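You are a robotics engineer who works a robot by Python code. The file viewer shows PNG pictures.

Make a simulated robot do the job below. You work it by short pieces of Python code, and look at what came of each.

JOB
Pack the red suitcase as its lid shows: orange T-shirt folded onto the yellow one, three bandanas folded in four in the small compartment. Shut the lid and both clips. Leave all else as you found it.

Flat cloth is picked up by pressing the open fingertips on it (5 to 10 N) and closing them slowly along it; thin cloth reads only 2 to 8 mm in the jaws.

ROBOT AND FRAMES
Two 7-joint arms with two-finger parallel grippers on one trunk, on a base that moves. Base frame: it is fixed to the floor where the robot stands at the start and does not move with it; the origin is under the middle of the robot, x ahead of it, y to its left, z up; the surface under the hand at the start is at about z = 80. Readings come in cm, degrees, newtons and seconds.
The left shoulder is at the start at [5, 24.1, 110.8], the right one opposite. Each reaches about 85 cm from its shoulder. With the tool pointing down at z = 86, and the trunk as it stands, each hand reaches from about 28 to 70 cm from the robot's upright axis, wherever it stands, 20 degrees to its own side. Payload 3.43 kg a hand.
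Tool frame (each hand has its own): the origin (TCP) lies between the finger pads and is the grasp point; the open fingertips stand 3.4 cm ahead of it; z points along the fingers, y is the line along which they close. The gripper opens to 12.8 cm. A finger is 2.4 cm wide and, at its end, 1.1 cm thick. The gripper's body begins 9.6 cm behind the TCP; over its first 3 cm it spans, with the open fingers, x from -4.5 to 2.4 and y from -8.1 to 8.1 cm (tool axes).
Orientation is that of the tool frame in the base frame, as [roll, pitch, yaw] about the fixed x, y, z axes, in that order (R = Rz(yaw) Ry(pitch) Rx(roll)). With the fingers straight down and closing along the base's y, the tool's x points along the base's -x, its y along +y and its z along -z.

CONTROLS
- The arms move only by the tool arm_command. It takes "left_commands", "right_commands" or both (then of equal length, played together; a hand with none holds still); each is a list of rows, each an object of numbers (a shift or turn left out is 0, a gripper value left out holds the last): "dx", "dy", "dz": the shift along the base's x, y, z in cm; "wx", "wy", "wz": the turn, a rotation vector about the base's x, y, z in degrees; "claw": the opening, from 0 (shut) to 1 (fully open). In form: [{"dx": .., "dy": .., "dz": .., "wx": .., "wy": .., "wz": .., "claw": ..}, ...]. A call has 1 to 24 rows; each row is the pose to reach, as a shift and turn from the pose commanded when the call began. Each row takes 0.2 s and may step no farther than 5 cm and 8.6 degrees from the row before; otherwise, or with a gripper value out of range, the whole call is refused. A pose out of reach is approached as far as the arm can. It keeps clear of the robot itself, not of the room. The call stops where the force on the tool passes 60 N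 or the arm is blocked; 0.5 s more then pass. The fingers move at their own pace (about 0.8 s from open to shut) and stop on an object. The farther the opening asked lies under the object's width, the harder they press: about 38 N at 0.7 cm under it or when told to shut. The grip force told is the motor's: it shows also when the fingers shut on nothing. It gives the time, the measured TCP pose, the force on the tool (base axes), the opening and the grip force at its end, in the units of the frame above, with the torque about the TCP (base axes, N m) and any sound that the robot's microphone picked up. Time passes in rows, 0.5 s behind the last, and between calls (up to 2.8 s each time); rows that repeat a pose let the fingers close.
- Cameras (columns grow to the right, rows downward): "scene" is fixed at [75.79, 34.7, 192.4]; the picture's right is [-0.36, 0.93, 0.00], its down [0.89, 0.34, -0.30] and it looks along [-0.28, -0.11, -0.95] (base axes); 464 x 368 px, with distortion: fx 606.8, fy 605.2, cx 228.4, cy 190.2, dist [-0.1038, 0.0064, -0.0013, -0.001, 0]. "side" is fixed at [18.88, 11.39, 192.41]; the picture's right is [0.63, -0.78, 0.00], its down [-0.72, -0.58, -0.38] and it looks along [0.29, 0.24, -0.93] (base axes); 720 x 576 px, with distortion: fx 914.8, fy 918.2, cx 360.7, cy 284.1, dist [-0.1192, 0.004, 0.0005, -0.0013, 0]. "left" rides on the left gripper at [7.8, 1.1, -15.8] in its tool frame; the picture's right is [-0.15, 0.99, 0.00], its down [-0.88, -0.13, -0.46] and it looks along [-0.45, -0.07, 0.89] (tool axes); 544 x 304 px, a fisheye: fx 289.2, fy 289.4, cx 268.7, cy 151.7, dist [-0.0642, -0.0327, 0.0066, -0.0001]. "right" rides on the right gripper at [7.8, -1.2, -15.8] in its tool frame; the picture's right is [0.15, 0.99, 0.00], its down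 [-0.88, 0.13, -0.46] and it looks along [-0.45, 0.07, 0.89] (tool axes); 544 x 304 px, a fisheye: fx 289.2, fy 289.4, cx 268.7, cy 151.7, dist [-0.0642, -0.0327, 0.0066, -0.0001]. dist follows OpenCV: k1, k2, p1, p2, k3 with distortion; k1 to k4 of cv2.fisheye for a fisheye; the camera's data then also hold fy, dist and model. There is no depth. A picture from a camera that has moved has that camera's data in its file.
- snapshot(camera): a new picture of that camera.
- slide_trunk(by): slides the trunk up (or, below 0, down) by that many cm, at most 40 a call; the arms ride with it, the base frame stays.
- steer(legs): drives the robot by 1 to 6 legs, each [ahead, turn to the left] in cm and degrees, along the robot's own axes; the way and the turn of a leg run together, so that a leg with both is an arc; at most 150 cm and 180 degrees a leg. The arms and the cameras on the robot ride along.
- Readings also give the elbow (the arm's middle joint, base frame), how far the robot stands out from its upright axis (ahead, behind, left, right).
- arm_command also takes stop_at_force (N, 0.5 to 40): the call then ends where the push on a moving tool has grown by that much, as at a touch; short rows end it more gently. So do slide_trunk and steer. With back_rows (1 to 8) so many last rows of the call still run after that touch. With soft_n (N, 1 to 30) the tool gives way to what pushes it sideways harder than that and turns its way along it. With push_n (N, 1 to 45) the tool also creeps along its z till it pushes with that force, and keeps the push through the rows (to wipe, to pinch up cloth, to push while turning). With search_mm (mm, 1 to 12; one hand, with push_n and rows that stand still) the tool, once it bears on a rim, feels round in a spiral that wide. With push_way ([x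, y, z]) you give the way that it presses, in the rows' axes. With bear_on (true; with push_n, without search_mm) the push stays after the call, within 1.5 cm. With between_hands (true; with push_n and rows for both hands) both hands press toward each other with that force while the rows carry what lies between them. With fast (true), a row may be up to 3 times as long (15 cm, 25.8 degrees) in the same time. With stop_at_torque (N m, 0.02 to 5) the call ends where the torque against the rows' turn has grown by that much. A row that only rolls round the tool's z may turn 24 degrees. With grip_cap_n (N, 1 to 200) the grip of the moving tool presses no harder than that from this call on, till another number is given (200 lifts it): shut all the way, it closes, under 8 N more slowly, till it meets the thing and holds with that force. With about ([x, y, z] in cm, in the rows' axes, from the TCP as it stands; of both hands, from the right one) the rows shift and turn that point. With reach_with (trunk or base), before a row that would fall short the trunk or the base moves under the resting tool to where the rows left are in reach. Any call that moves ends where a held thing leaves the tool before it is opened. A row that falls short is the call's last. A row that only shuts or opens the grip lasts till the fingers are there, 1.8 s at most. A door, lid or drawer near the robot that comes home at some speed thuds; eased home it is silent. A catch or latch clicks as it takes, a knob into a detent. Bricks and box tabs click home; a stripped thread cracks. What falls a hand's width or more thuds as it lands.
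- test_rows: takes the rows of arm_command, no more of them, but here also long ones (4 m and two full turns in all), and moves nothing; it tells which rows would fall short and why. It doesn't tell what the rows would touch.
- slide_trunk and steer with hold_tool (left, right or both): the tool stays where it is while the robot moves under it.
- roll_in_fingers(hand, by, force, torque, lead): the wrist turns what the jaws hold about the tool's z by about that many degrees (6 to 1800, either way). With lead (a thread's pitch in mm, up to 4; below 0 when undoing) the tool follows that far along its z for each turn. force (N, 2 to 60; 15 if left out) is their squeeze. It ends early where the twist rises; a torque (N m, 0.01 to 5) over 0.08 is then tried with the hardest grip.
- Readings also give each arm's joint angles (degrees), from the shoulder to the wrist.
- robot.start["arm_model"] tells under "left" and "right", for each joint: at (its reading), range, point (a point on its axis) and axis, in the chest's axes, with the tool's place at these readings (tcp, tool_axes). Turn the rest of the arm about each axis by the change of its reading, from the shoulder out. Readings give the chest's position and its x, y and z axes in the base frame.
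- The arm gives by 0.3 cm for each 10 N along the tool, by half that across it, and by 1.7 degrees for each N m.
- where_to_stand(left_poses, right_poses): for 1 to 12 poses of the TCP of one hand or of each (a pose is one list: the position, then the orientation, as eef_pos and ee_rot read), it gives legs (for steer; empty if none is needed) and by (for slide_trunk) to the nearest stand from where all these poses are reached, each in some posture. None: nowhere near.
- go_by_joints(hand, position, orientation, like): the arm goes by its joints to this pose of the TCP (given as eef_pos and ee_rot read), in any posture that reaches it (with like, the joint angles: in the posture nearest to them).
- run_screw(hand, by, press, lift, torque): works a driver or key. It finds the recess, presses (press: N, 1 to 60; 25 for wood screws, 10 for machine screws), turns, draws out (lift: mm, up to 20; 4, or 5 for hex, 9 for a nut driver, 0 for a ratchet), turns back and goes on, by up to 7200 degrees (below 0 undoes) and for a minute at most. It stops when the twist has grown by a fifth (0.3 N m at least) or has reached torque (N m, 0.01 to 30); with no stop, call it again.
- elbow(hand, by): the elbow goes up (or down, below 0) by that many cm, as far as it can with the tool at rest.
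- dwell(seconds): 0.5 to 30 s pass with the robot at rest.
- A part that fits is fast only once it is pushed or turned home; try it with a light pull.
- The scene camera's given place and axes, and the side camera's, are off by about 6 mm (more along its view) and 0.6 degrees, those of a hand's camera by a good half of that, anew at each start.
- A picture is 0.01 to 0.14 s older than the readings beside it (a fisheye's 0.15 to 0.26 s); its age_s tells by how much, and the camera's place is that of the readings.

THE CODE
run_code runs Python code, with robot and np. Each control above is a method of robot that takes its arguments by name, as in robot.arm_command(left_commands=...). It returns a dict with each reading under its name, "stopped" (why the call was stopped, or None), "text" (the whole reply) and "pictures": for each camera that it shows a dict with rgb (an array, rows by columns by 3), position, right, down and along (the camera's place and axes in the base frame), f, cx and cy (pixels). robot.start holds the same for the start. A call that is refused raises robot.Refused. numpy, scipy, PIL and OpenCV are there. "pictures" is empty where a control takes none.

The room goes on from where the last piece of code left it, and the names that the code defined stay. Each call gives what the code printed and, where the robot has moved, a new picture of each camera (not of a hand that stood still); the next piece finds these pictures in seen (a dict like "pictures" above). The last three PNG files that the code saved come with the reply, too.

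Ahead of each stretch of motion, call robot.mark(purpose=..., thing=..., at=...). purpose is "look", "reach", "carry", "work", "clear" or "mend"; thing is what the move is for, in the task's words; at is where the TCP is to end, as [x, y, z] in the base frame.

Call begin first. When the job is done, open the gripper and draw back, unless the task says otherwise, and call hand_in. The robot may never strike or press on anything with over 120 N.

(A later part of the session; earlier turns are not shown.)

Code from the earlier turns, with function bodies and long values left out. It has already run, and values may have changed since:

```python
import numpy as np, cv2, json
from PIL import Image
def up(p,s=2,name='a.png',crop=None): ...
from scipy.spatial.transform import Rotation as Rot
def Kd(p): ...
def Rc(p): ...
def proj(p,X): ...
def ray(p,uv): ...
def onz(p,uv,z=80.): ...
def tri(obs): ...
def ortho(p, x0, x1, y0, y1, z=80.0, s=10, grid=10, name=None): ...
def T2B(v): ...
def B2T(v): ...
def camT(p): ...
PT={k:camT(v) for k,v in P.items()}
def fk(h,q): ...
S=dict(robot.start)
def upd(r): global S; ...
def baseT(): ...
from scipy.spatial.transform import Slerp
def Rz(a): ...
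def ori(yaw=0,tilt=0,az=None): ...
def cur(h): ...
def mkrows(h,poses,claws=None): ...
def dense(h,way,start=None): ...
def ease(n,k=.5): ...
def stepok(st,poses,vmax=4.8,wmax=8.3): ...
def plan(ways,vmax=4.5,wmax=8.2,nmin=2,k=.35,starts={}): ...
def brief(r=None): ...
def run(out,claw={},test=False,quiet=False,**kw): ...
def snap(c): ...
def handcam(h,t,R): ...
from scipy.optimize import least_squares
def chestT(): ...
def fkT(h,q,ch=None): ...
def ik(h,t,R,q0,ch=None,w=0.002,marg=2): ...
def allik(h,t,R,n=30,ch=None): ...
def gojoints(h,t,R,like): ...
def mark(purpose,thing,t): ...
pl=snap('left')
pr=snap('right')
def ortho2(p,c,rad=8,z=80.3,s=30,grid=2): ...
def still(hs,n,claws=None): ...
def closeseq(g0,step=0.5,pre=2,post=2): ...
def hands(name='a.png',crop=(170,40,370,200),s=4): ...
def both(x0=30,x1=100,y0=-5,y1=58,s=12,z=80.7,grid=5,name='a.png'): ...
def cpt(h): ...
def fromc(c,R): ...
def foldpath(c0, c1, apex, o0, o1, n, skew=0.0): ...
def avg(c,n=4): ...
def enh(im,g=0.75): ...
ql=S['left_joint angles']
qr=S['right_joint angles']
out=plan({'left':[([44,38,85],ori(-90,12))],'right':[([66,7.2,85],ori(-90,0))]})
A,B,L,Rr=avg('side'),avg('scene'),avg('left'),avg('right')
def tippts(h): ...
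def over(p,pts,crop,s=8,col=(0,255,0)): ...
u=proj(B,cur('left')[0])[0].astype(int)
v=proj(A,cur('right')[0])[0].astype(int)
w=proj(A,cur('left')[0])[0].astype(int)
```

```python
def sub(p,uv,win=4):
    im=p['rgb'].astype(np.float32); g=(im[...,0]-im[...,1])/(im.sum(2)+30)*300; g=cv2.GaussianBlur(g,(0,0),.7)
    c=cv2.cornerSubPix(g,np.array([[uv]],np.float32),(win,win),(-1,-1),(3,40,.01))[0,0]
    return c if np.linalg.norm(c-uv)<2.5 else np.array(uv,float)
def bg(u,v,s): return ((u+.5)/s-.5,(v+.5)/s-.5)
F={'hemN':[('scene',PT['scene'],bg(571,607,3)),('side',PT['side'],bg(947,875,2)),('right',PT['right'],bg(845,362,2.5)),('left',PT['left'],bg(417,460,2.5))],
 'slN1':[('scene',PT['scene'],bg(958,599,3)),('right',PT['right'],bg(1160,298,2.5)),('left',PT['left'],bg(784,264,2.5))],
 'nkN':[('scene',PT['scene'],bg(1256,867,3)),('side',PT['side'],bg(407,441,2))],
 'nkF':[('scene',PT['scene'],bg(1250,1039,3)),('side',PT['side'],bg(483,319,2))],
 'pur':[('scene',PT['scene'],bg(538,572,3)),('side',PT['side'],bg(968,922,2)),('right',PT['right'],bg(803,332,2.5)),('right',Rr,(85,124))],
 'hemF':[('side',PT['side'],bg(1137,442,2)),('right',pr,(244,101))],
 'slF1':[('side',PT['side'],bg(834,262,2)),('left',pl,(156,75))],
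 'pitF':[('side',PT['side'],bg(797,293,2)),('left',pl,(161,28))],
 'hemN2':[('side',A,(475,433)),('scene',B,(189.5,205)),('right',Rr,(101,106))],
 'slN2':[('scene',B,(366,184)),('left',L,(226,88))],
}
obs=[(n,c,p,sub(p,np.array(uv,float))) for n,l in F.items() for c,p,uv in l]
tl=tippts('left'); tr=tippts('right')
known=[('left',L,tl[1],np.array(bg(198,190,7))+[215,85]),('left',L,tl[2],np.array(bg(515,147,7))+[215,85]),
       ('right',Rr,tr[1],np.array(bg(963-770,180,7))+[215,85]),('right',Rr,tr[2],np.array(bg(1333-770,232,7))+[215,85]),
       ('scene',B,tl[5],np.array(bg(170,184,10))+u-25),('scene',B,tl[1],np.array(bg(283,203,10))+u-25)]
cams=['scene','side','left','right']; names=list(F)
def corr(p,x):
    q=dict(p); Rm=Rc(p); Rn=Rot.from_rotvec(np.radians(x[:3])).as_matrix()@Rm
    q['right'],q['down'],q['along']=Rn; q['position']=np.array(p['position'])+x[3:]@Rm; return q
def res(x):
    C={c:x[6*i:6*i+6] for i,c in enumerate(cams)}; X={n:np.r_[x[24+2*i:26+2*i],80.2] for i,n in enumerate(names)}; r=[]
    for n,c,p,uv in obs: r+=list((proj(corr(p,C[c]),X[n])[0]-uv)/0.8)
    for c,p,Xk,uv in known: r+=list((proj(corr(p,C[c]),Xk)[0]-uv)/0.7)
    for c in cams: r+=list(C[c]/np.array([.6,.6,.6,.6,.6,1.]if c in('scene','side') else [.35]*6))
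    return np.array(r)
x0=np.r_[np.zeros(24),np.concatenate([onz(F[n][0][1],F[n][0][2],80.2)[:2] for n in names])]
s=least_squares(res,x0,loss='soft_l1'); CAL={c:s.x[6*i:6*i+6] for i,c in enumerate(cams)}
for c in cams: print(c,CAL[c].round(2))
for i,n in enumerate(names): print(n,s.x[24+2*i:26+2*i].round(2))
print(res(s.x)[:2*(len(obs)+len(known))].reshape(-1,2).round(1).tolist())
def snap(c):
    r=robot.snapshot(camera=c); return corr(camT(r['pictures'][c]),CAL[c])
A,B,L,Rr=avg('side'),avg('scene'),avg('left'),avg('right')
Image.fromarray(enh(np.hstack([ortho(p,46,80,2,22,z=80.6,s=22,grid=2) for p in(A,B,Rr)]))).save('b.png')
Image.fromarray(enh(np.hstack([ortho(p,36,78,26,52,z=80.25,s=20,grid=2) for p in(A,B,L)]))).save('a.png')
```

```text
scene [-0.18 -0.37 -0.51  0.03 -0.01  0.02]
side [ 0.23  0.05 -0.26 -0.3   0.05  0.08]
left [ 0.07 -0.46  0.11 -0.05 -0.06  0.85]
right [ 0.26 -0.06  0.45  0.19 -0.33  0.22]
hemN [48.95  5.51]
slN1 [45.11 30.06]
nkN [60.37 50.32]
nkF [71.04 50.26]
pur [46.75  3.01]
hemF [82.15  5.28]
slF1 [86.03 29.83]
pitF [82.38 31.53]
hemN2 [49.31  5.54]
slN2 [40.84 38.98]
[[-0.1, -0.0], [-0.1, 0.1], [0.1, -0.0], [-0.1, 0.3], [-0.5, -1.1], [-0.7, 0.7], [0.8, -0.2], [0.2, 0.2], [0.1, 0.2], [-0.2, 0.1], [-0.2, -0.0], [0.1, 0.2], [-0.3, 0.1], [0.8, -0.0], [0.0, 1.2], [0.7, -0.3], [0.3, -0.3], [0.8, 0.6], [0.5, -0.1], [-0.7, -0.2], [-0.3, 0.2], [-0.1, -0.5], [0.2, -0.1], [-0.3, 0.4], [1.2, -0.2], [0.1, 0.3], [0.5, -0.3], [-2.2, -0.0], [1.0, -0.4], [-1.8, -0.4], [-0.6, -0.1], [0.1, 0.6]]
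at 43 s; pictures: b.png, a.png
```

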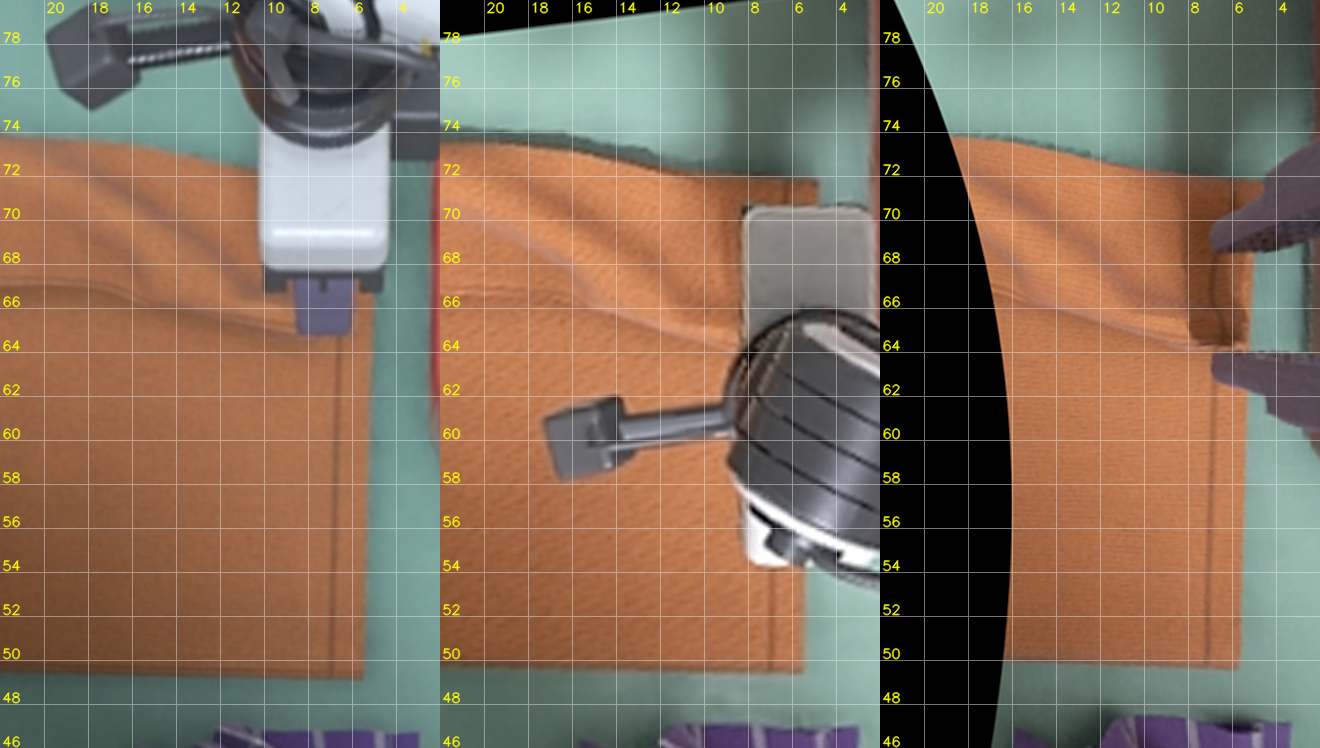

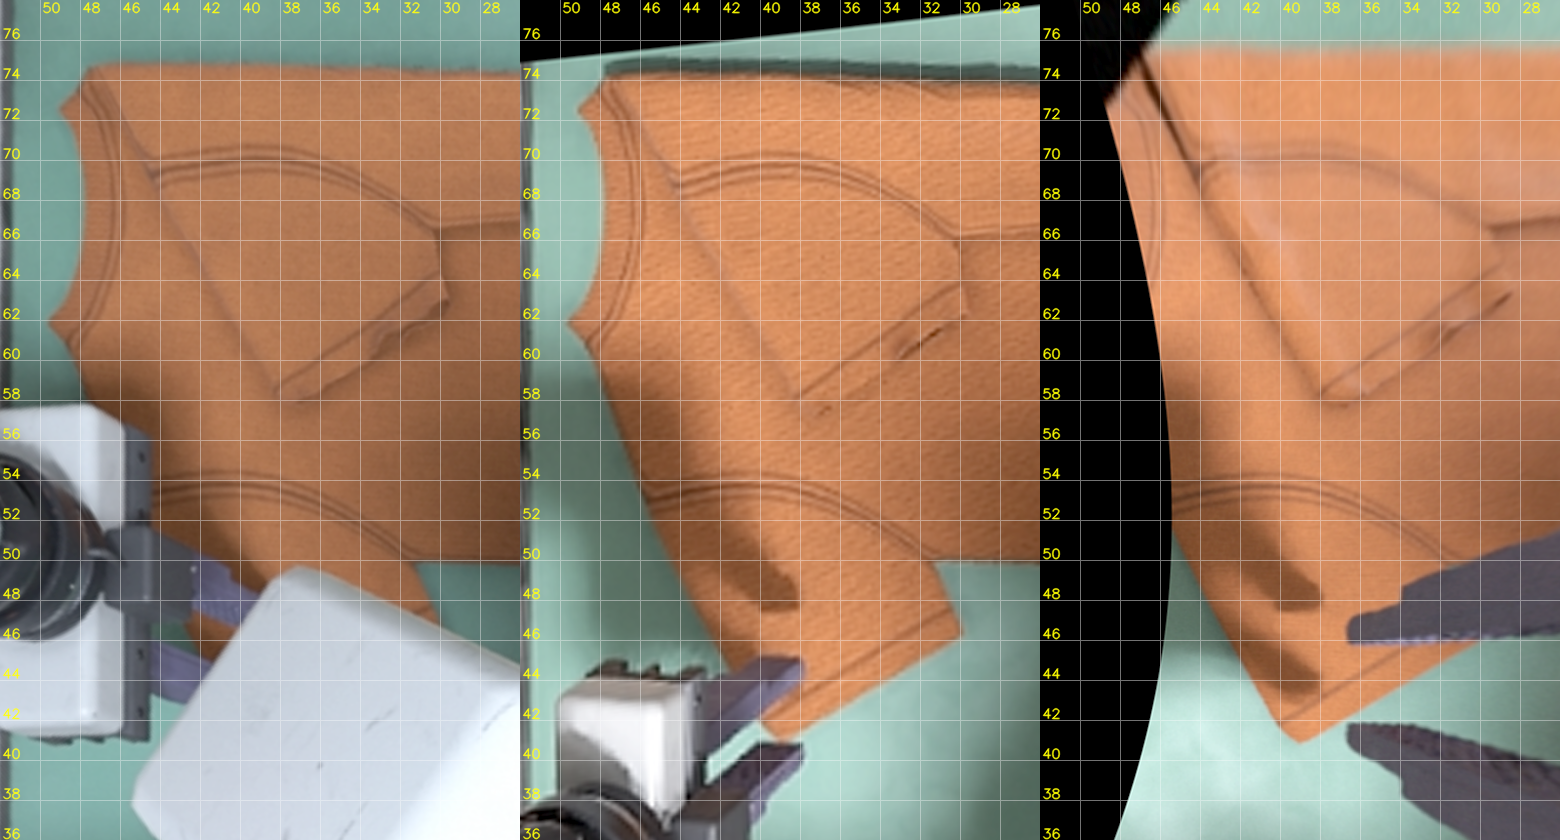

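```python
mark('mend','orange T-shirt (far fold at the hem)',[71,7.2,82])
out=plan({'right':[([65.1,7.2,80.55],ori(-90,0))]},vmax=1.6)
n=len(out['right']); c=closeseq(3.6,0.7,0,1)
out['right']+= [out['right'][-1]]*len(c)
r=run(out,claw={'right':[3.6/12.8]*n+c})
if S['right_finger_gap']>0.08:
    out=plan({'right':[([67.5,7.2,83.0],ori(-90,0)),([72.0,7.3,84.3],ori(-90,0)),([71.2,7.3,81.8],ori(-90,0))]},vmax=1.8); r=run(out)
A,B,Rr=avg('side',2),avg('scene',2),avg('right',2)
Image.fromarray(enh(np.hstack([ortho(p,56,82,2,32,z=80.6,s=18,grid=2) for p in(A,B,Rr)]))).save('b.png')
```

```text
stopped: None | t 47.4
left tip [44.07 38.04 84.96] tilt 12 az -90 y [ 1.  0. -0.] F [-1.1 -0.9 -1.3] gap 2.96 grip 0.0 q [71.1, 90.2, -69.9, 138.6, 98.9, -81.8, -41.7]
right tip [65.12  7.14 80.56] tilt 0 az 27 y [ 1. -0.  0.] F [ 1.1 -2.2  2.3] gap 0.32 grip 37.9 q [92.9, 12.2, -100.4, 79.1, -85.4, 80.8, -24.1]
right joints allow a turn about the tool's z of: [200.0, -140.0]
stopped: None | t 49.8
left tip [44.07 38.04 84.96] tilt 12 az -90 y [ 1.  0. -0.] F [-1.  -0.7 -1.3] gap 2.96 grip 0.0 q [71.1, 90.2, -69.9, 138.6, 98.9, -81.8, -41.7]
right tip [71.18  7.33 81.75] tilt 0 az 45 y [ 1. -0.  0.] F [ 0.1 -0.8  2. ] gap 0.32 grip 38.1 q [92.2, 5.1, -98.8, 58.7, -83.7, 83.7, -37.2]
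right joints allow a turn about the tool's z of: [210.0, -130.0]
at 50 s; pictures: scene, right, side, b.png
```

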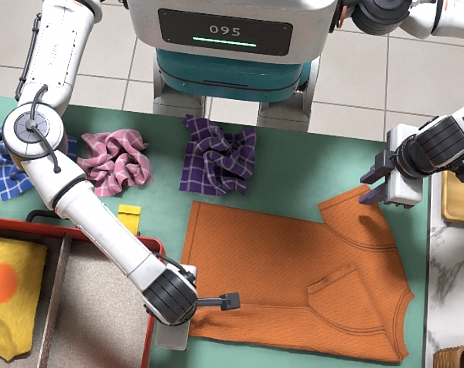

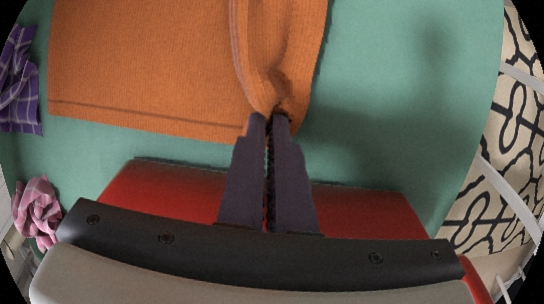

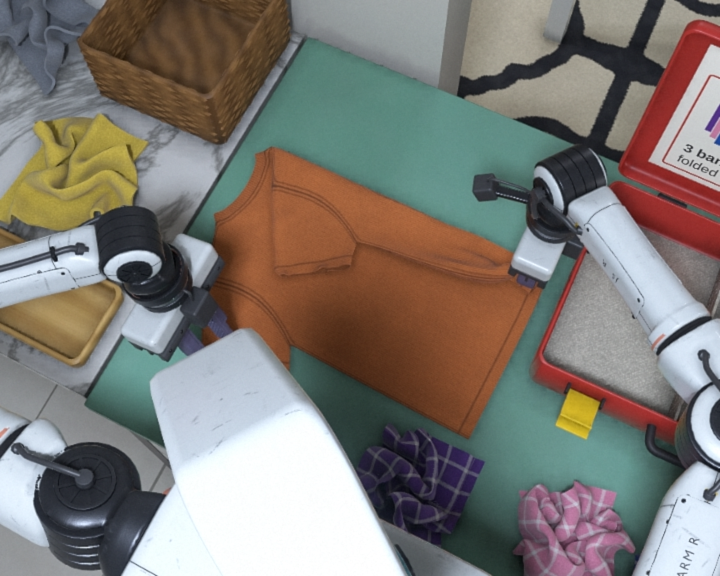

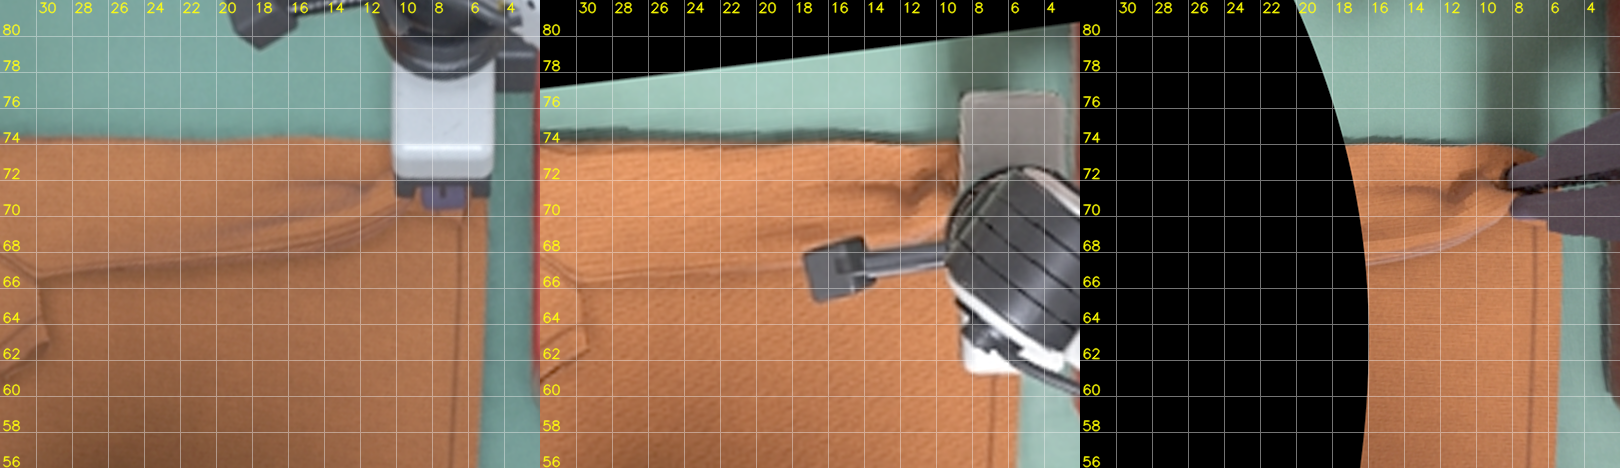

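```python
mark('reach','orange T-shirt (near sleeve and hem corner)',[50.5,7.4,80.3])
o1={'right':[([71.2,7.3,81.2],ori(-90,0))]*2,'left':[cur('left')]*2}
o1['right']=[(np.array(t,float),R) for t,R in o1['right']]
o2=plan({'right':[([69.5,7.3,84.5],ori(-90,0)),([56,7.4,85.5],ori(-90,0)),([50.3,7.4,82.5],ori(-90,0))],'left':[([42.9,38.1,82.5],ori(-90,9))]},starts={h:o1[h][-1] for h in o1})
out={h:o1[h]+o2[h] for h in o1}; n=len(out['left'])
t=run(out,test=True)
r=run(out,claw={'right':[0.02,3.2/12.8,3.2/12.8,3.2/12.8]+[2.2/12.8]*(n-4),'left':2.2/12.8})
A,B,L,Rr=avg('side',2),avg('scene',2),avg('left',2),avg('right',2)
Image.fromarray(enh(np.hstack([ortho(p,44,80,2,32,z=80.3,s=18,grid=2) for p in(A,B,Rr)]))).save('b.png')
Image.fromarray(enh(np.hstack([ortho(p,36,56,28,48,z=80.25,s=24,grid=2) for p in(B,L)]))).save('a.png')
```

```text
9 rows: every row is in reach
stopped: None | t 56.9
left tip [42.92 38.05 82.5 ] tilt 9 az -88 y [1.   0.   0.01] F [-0.1 -1.4 -0.7] gap 2.16 grip 0.0 q [68.0, 89.9, -72.3, 141.9, 92.0, -79.9, -38.2]
right tip [50.29  7.41 82.5 ] tilt 0 az -0 y [ 1. -0.  0.] F [ 0.2 -1.9  0.6] gap 2.22 grip 0.0 q [97.6, 18.1, -100.0, 113.2, -86.3, 80.1, 3.8]
left joints allow a turn about the tool's z of: [130.0, -210.0] | right joints allow a turn about the tool's z of: [170.0, -170.0]
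at 57 s; pictures: scene, right, left, side, b.png, a.png
```

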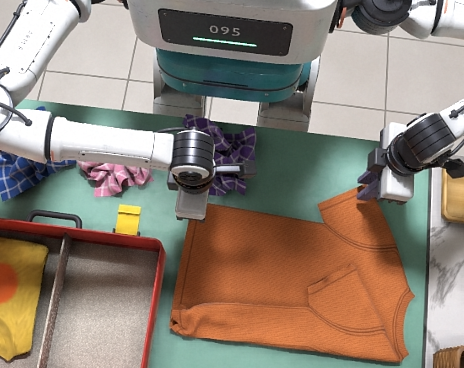

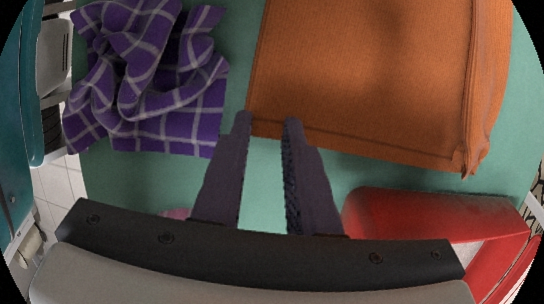

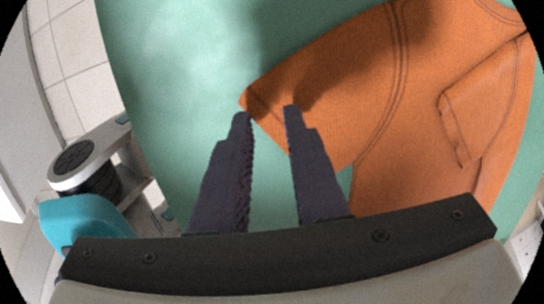

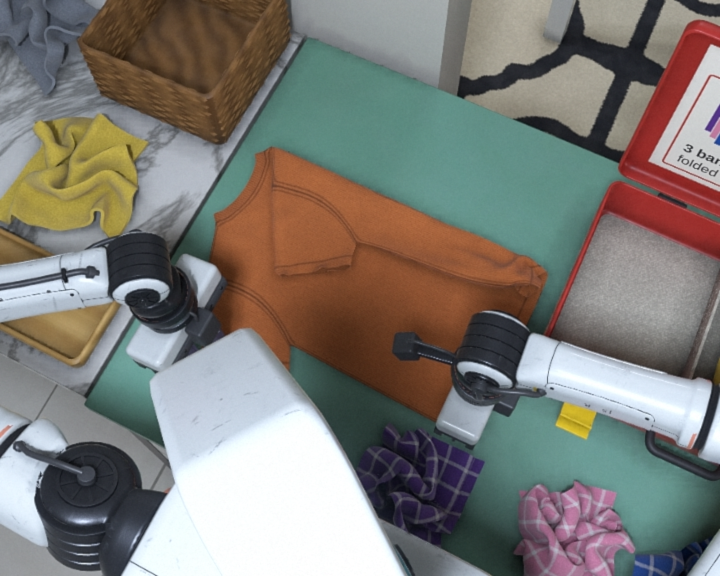

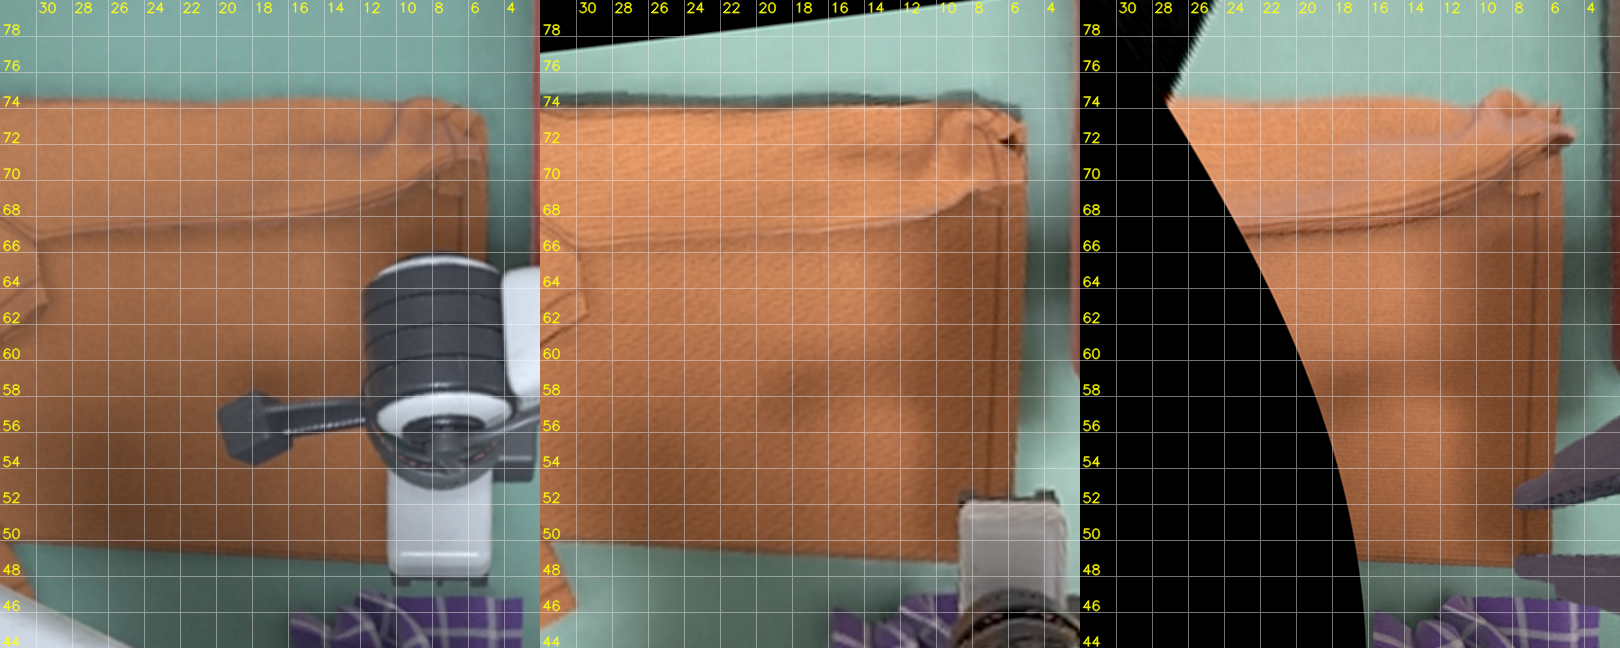

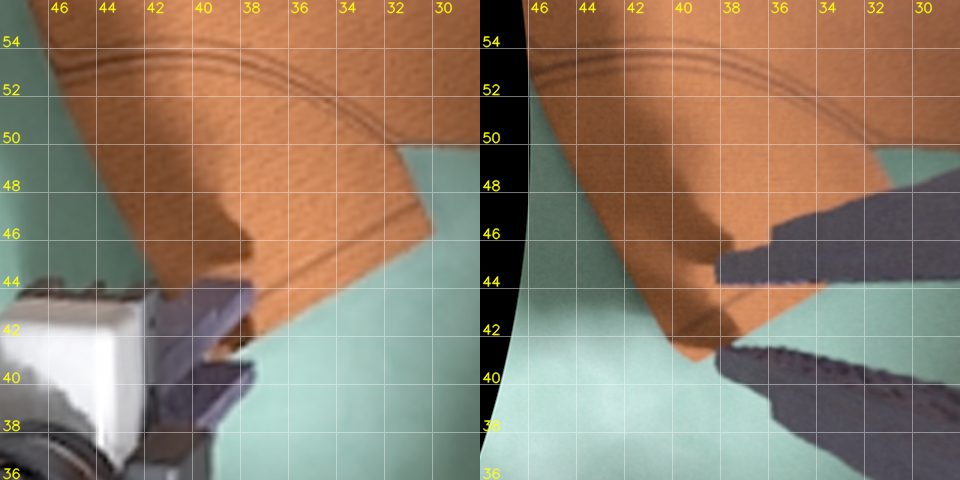

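```python
def pinch(g0,shift,push=7,pre=5,step=0.45,post=2):
    # g0: {hand: opening}; shift: {hand: table-frame vector by which the TCP moves over the whole closing}
    n=max(int(np.ceil(g/step-1e-6)) for g in g0.values()); args={}
    for h,g in g0.items():
        rows=[{'dx':0.,'claw':g/12.8} for i in range(pre)]
        for i in list(range(1,n+1))+[n]*post:
            d=T2B(np.array(shift.get(h,[0,0,0]),float)*i/n); rows.append({'dx':float(d[0]),'dy':float(d[1]),'claw':g*(1-i/n)/12.8})
        args[h+'_commands']=rows
    r=upd(robot.arm_command(**args,push_n=push,push_way=[0,0,-1])); brief(r); return r
mark('work','orange T-shirt (pinch and fold near side)',[69,38,84])
out=plan({'left':[([42.85,38.05,80.85],ori(-90,9))],'right':[([49.95,7.35,80.7],ori(-90,0))]},vmax=1.0)
r=run(out,quiet=True)
r=pinch({'left':2.2,'right':2.2},{'left':[1.0,0,0],'right':[1.0,0,0]},pre=6)
hands('b.png',(170,40,370,200),4)
```

```text
stopped: None | t 60.5
left tip [43.72 38.08 80.38] tilt 9 az -90 y [ 1. -0.  0.] F [-3.5 -0.8  7.5] gap 0.0 grip 0.5 q [65.0, 87.3, -74.2, 139.7, 87.6, -78.2, -38.2]
right tip [50.82  7.38 80.27] tilt 0 az -180 y [ 1.    0.   -0.01] F [-2.9 -1.3  7.3] gap 0.0 grip 29.7 q [95.2, 17.7, -101.9, 111.4, -88.8, 78.5, 2.6]
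left joints allow a turn about the tool's z of: [130.0, -210.0] | right joints allow a turn about the tool's z of: [170.0, -170.0]
at 61 s; pictures: scene, right, left, side, b.png
```

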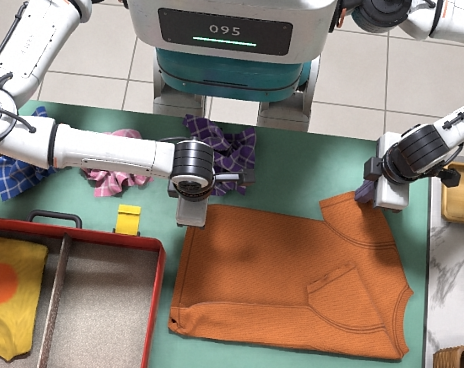

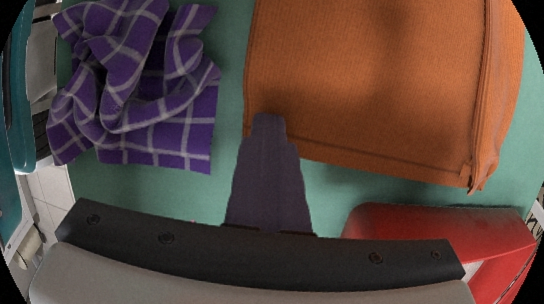

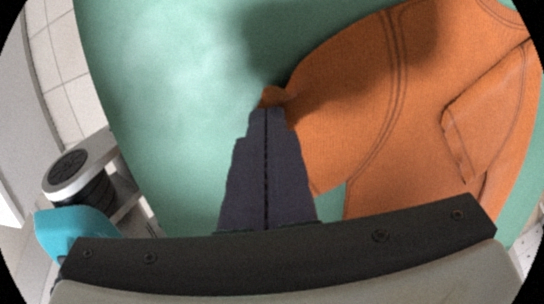

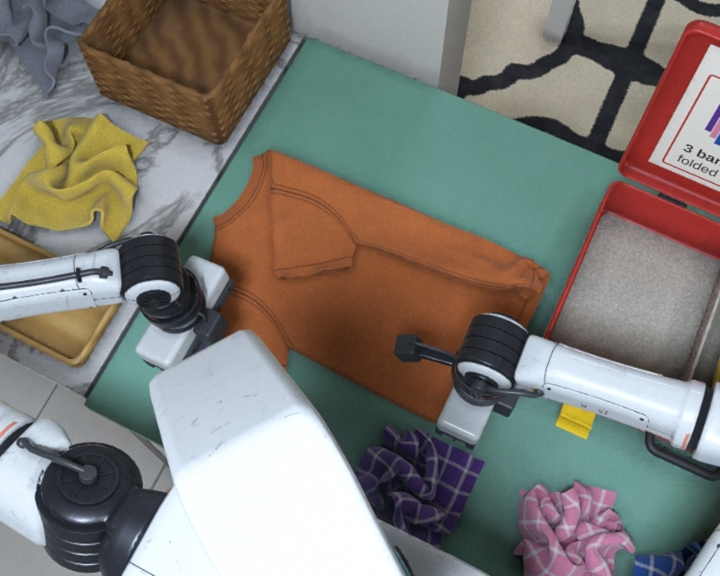

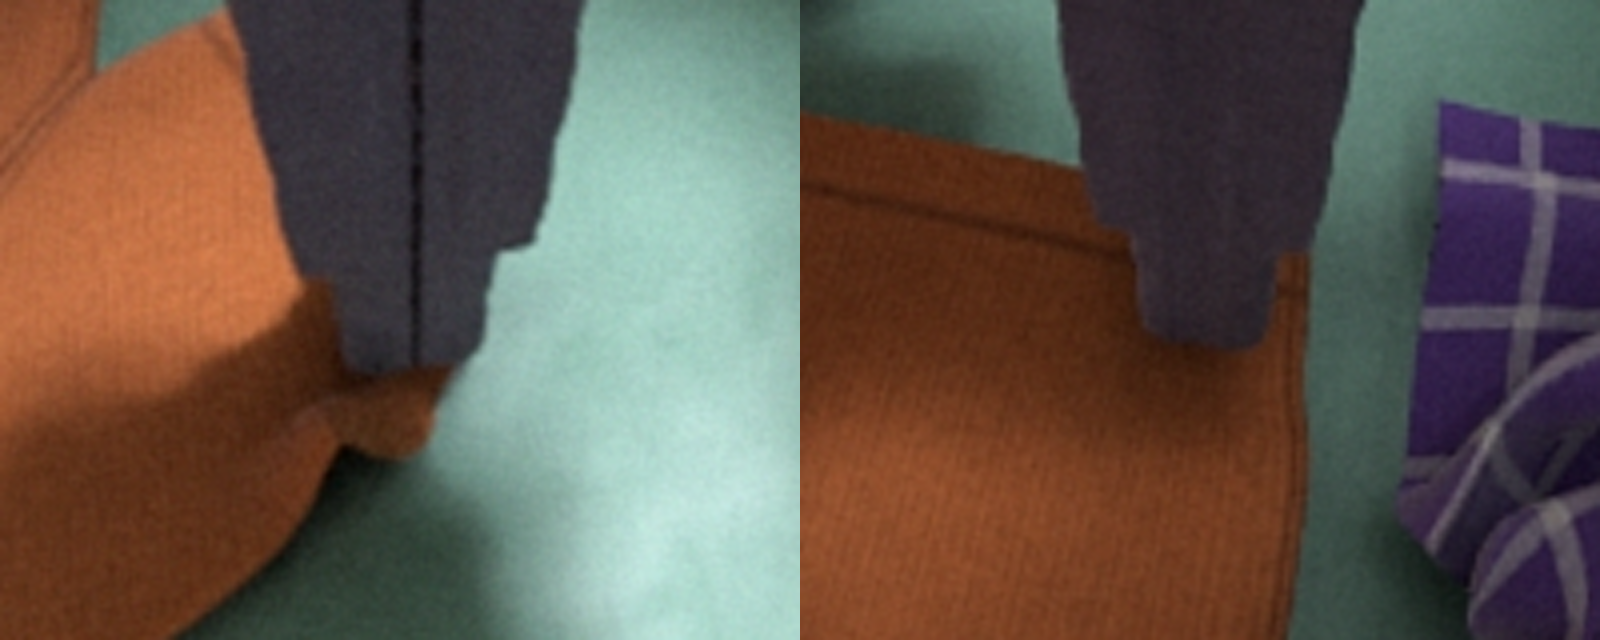

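```python
mark('mend','orange T-shirt (pinch near side again)',[51,7.6,80.3])
out=plan({'left':[([44.2,38.2,82.6],ori(-90,5))],'right':[([51,7.6,82.3],ori(-90,0))]},vmax=1.0,nmin=3); n=len(out['left'])
r=run(out,claw={h:[0,0]+[3.3/12.8]*(n-2) for h in out})
A,B,L,Rr=avg('side',2),avg('scene',2),avg('left',2),avg('right',2)
Image.fromarray(enh(np.hstack([ortho(p,44,80,2,32,z=80.3,s=18,grid=2) for p in(A,B,Rr)]))).save('b.png')
Image.fromarray(enh(np.hstack([ortho(p,36,78,26,52,z=80.25,s=20,grid=2) for p in(A,B,L)]))).save('a.png')
```

```text
stopped: None | t 61.7
left tip [44.28 38.16 82.38] tilt 5 az -91 y [ 1.  0. -0.] F [-0.2 -0.6 -1.7] gap 3.3 grip 0.1 q [68.0, 84.0, -71.2, 140.0, 89.3, -85.3, -34.0]
right tip [51.13  7.55 81.99] tilt 0 az -0 y [ 1. -0.  0.] F [-0.9 -1.1 -1.8] gap 3.3 grip 0.1 q [96.8, 17.7, -100.3, 111.4, -87.0, 80.0, 2.5]
left joints allow a turn about the tool's z of: [130.0, -200.0] | right joints allow a turn about the tool's z of: [170.0, -170.0]
at 62 s; pictures: scene, right, left, side, b.png, a.png
```

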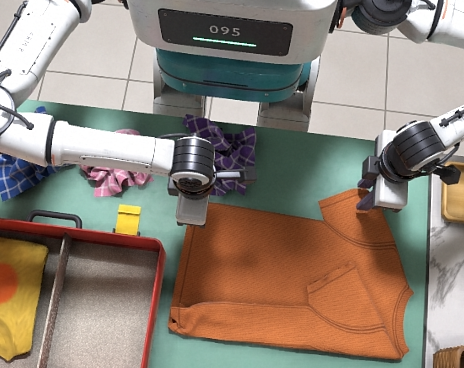

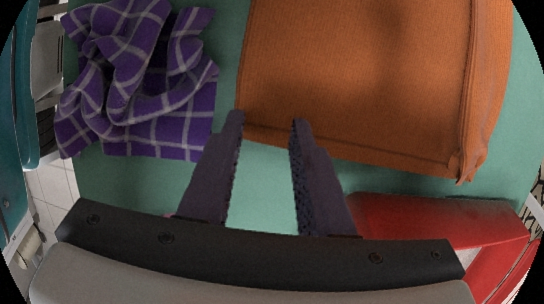

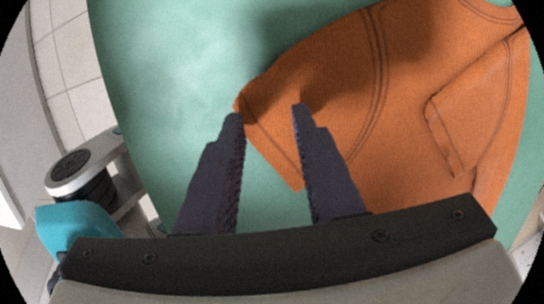

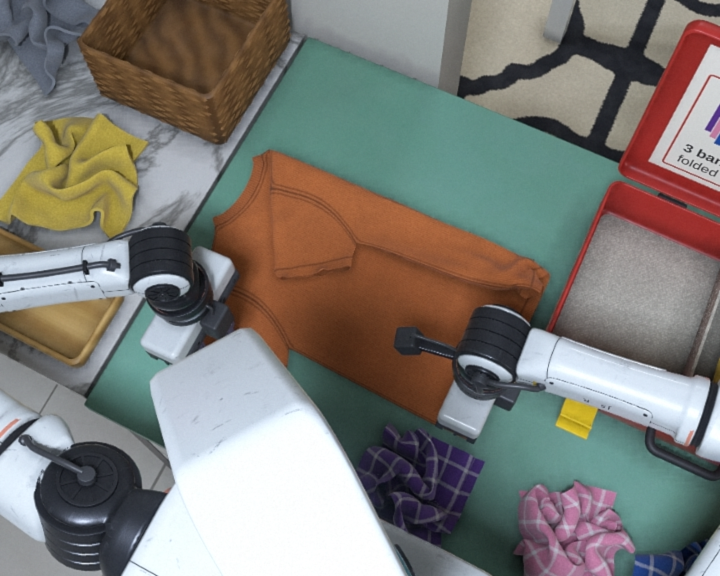

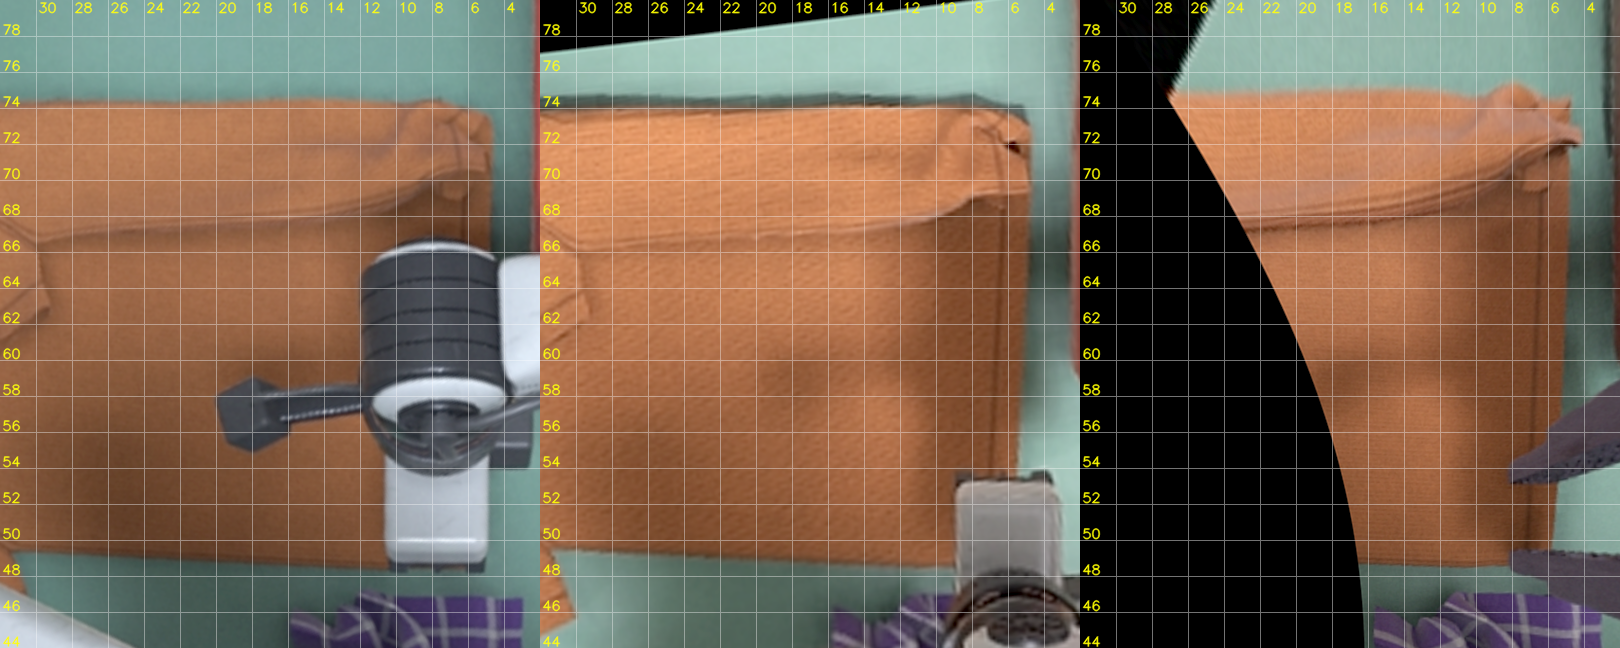

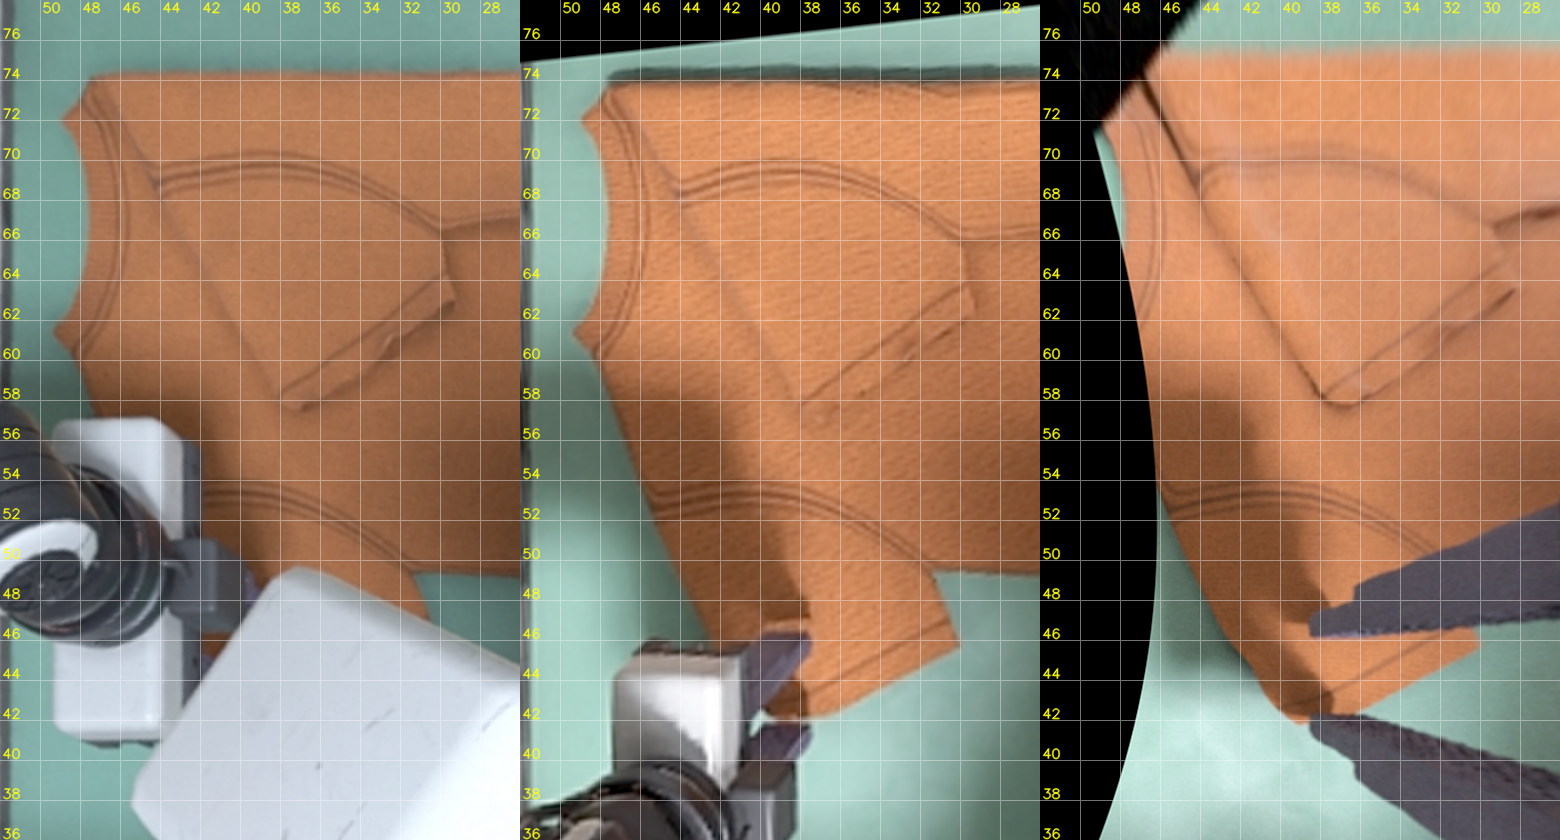

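```python
out=plan({'left':[([44.6,38.4,80.75],ori(-90,0))],'right':[([51.2,7.45,80.7],ori(-90,0))]},vmax=1.0)
t=run(out,test=True)
r=run(out,quiet=True)
r=pinch({'left':3.3,'right':3.3},{'left':[1.2,0,0],'right':[1.2,0,0]},pre=6,push=8,step=0.5)
hands('b.png',(170,40,370,200),4)
```

```text
2 rows: every row is in reach
stopped: None | t 65.7
left tip [45.68 38.44 80.27] tilt 0 az -0 y [ 1. -0.  0.] F [-2.6 -1.   6.4] gap 0.47 grip 9.7 q [66.2, 76.9, -73.3, 137.7, 81.7, -89.5, -29.6]
right tip [52.31  7.5  80.27] tilt 0 az 90 y [ 1. -0.  0.] F [-3.2 -2.2  9.7] gap 0.52 grip 8.3 q [94.7, 17.5, -101.6, 108.5, -88.8, 78.9, 0.1]
left joints allow a turn about the tool's z of: [140.0, -200.0] | right joints allow a turn about the tool's z of: [170.0, -170.0]
at 66 s; pictures: scene, right, left, side, b.png
```

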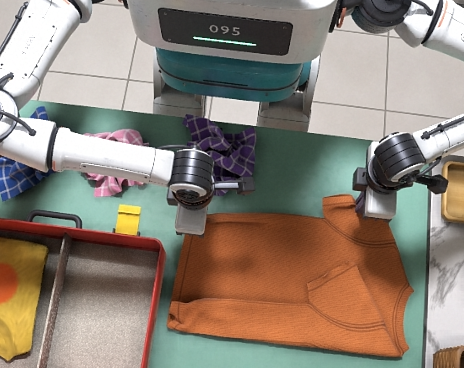

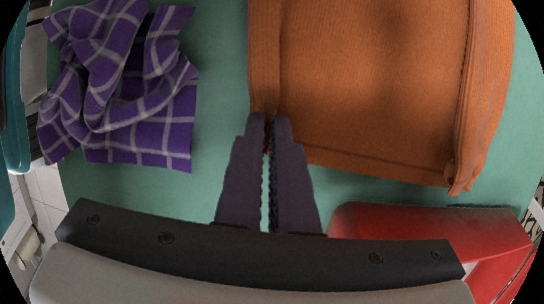

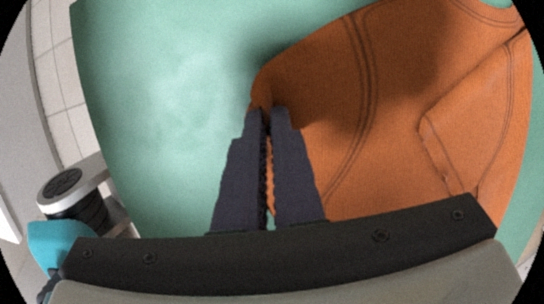

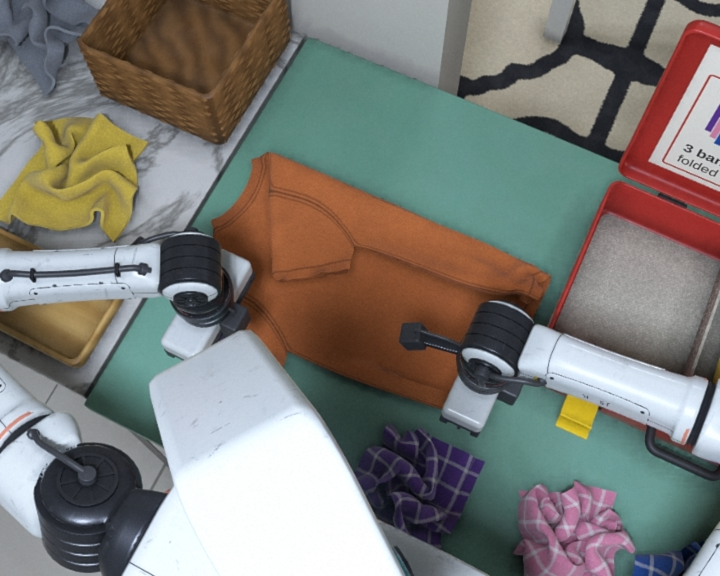

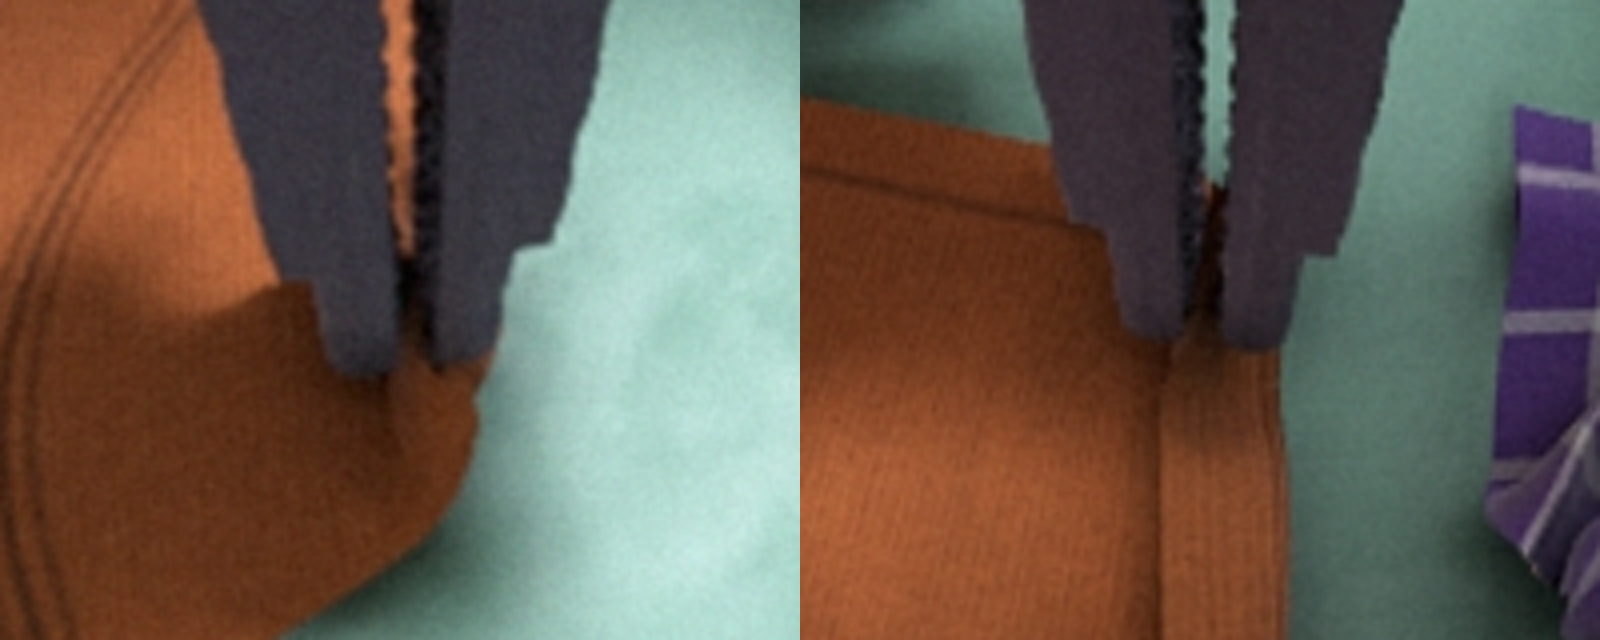

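```python
a,b=both(38,82,0,54,s=15,z=80.6,grid=2)
for tl in (25,32,38):
    n=16
    def fp(c0,c1,apex,o0,o1,n):
        c0=np.array(c0,float); c1=np.array(c1,float); sl=Slerp([0,1],Rot.from_matrix([o0,o1])); P_=[]
        for u in ease(n,.5):
            hgt=0.6*np.sin(np.pi*u)+0.4*(1-abs(2*u-1)); P_.append((c0+(c1-c0)*u+[0,0,apex*hgt],sl(min(u,1)).as_matrix()))
        return P_
    out={'left':fp(cur('left')[0],[64,38.4,83],8,cur('left')[1],ori(-90,tl,180),n),'right':fp(cur('right')[0],[58.5,7.5,82],2.6,cur('right')[1],ori(-90,tl,180),n)}
    run(out,test=True)
```

```text
16 rows: every row is in reach
16 rows: every row is in reach
16 rows: every row is in reach
at 66 s; pictures: scene, side, a.png
```

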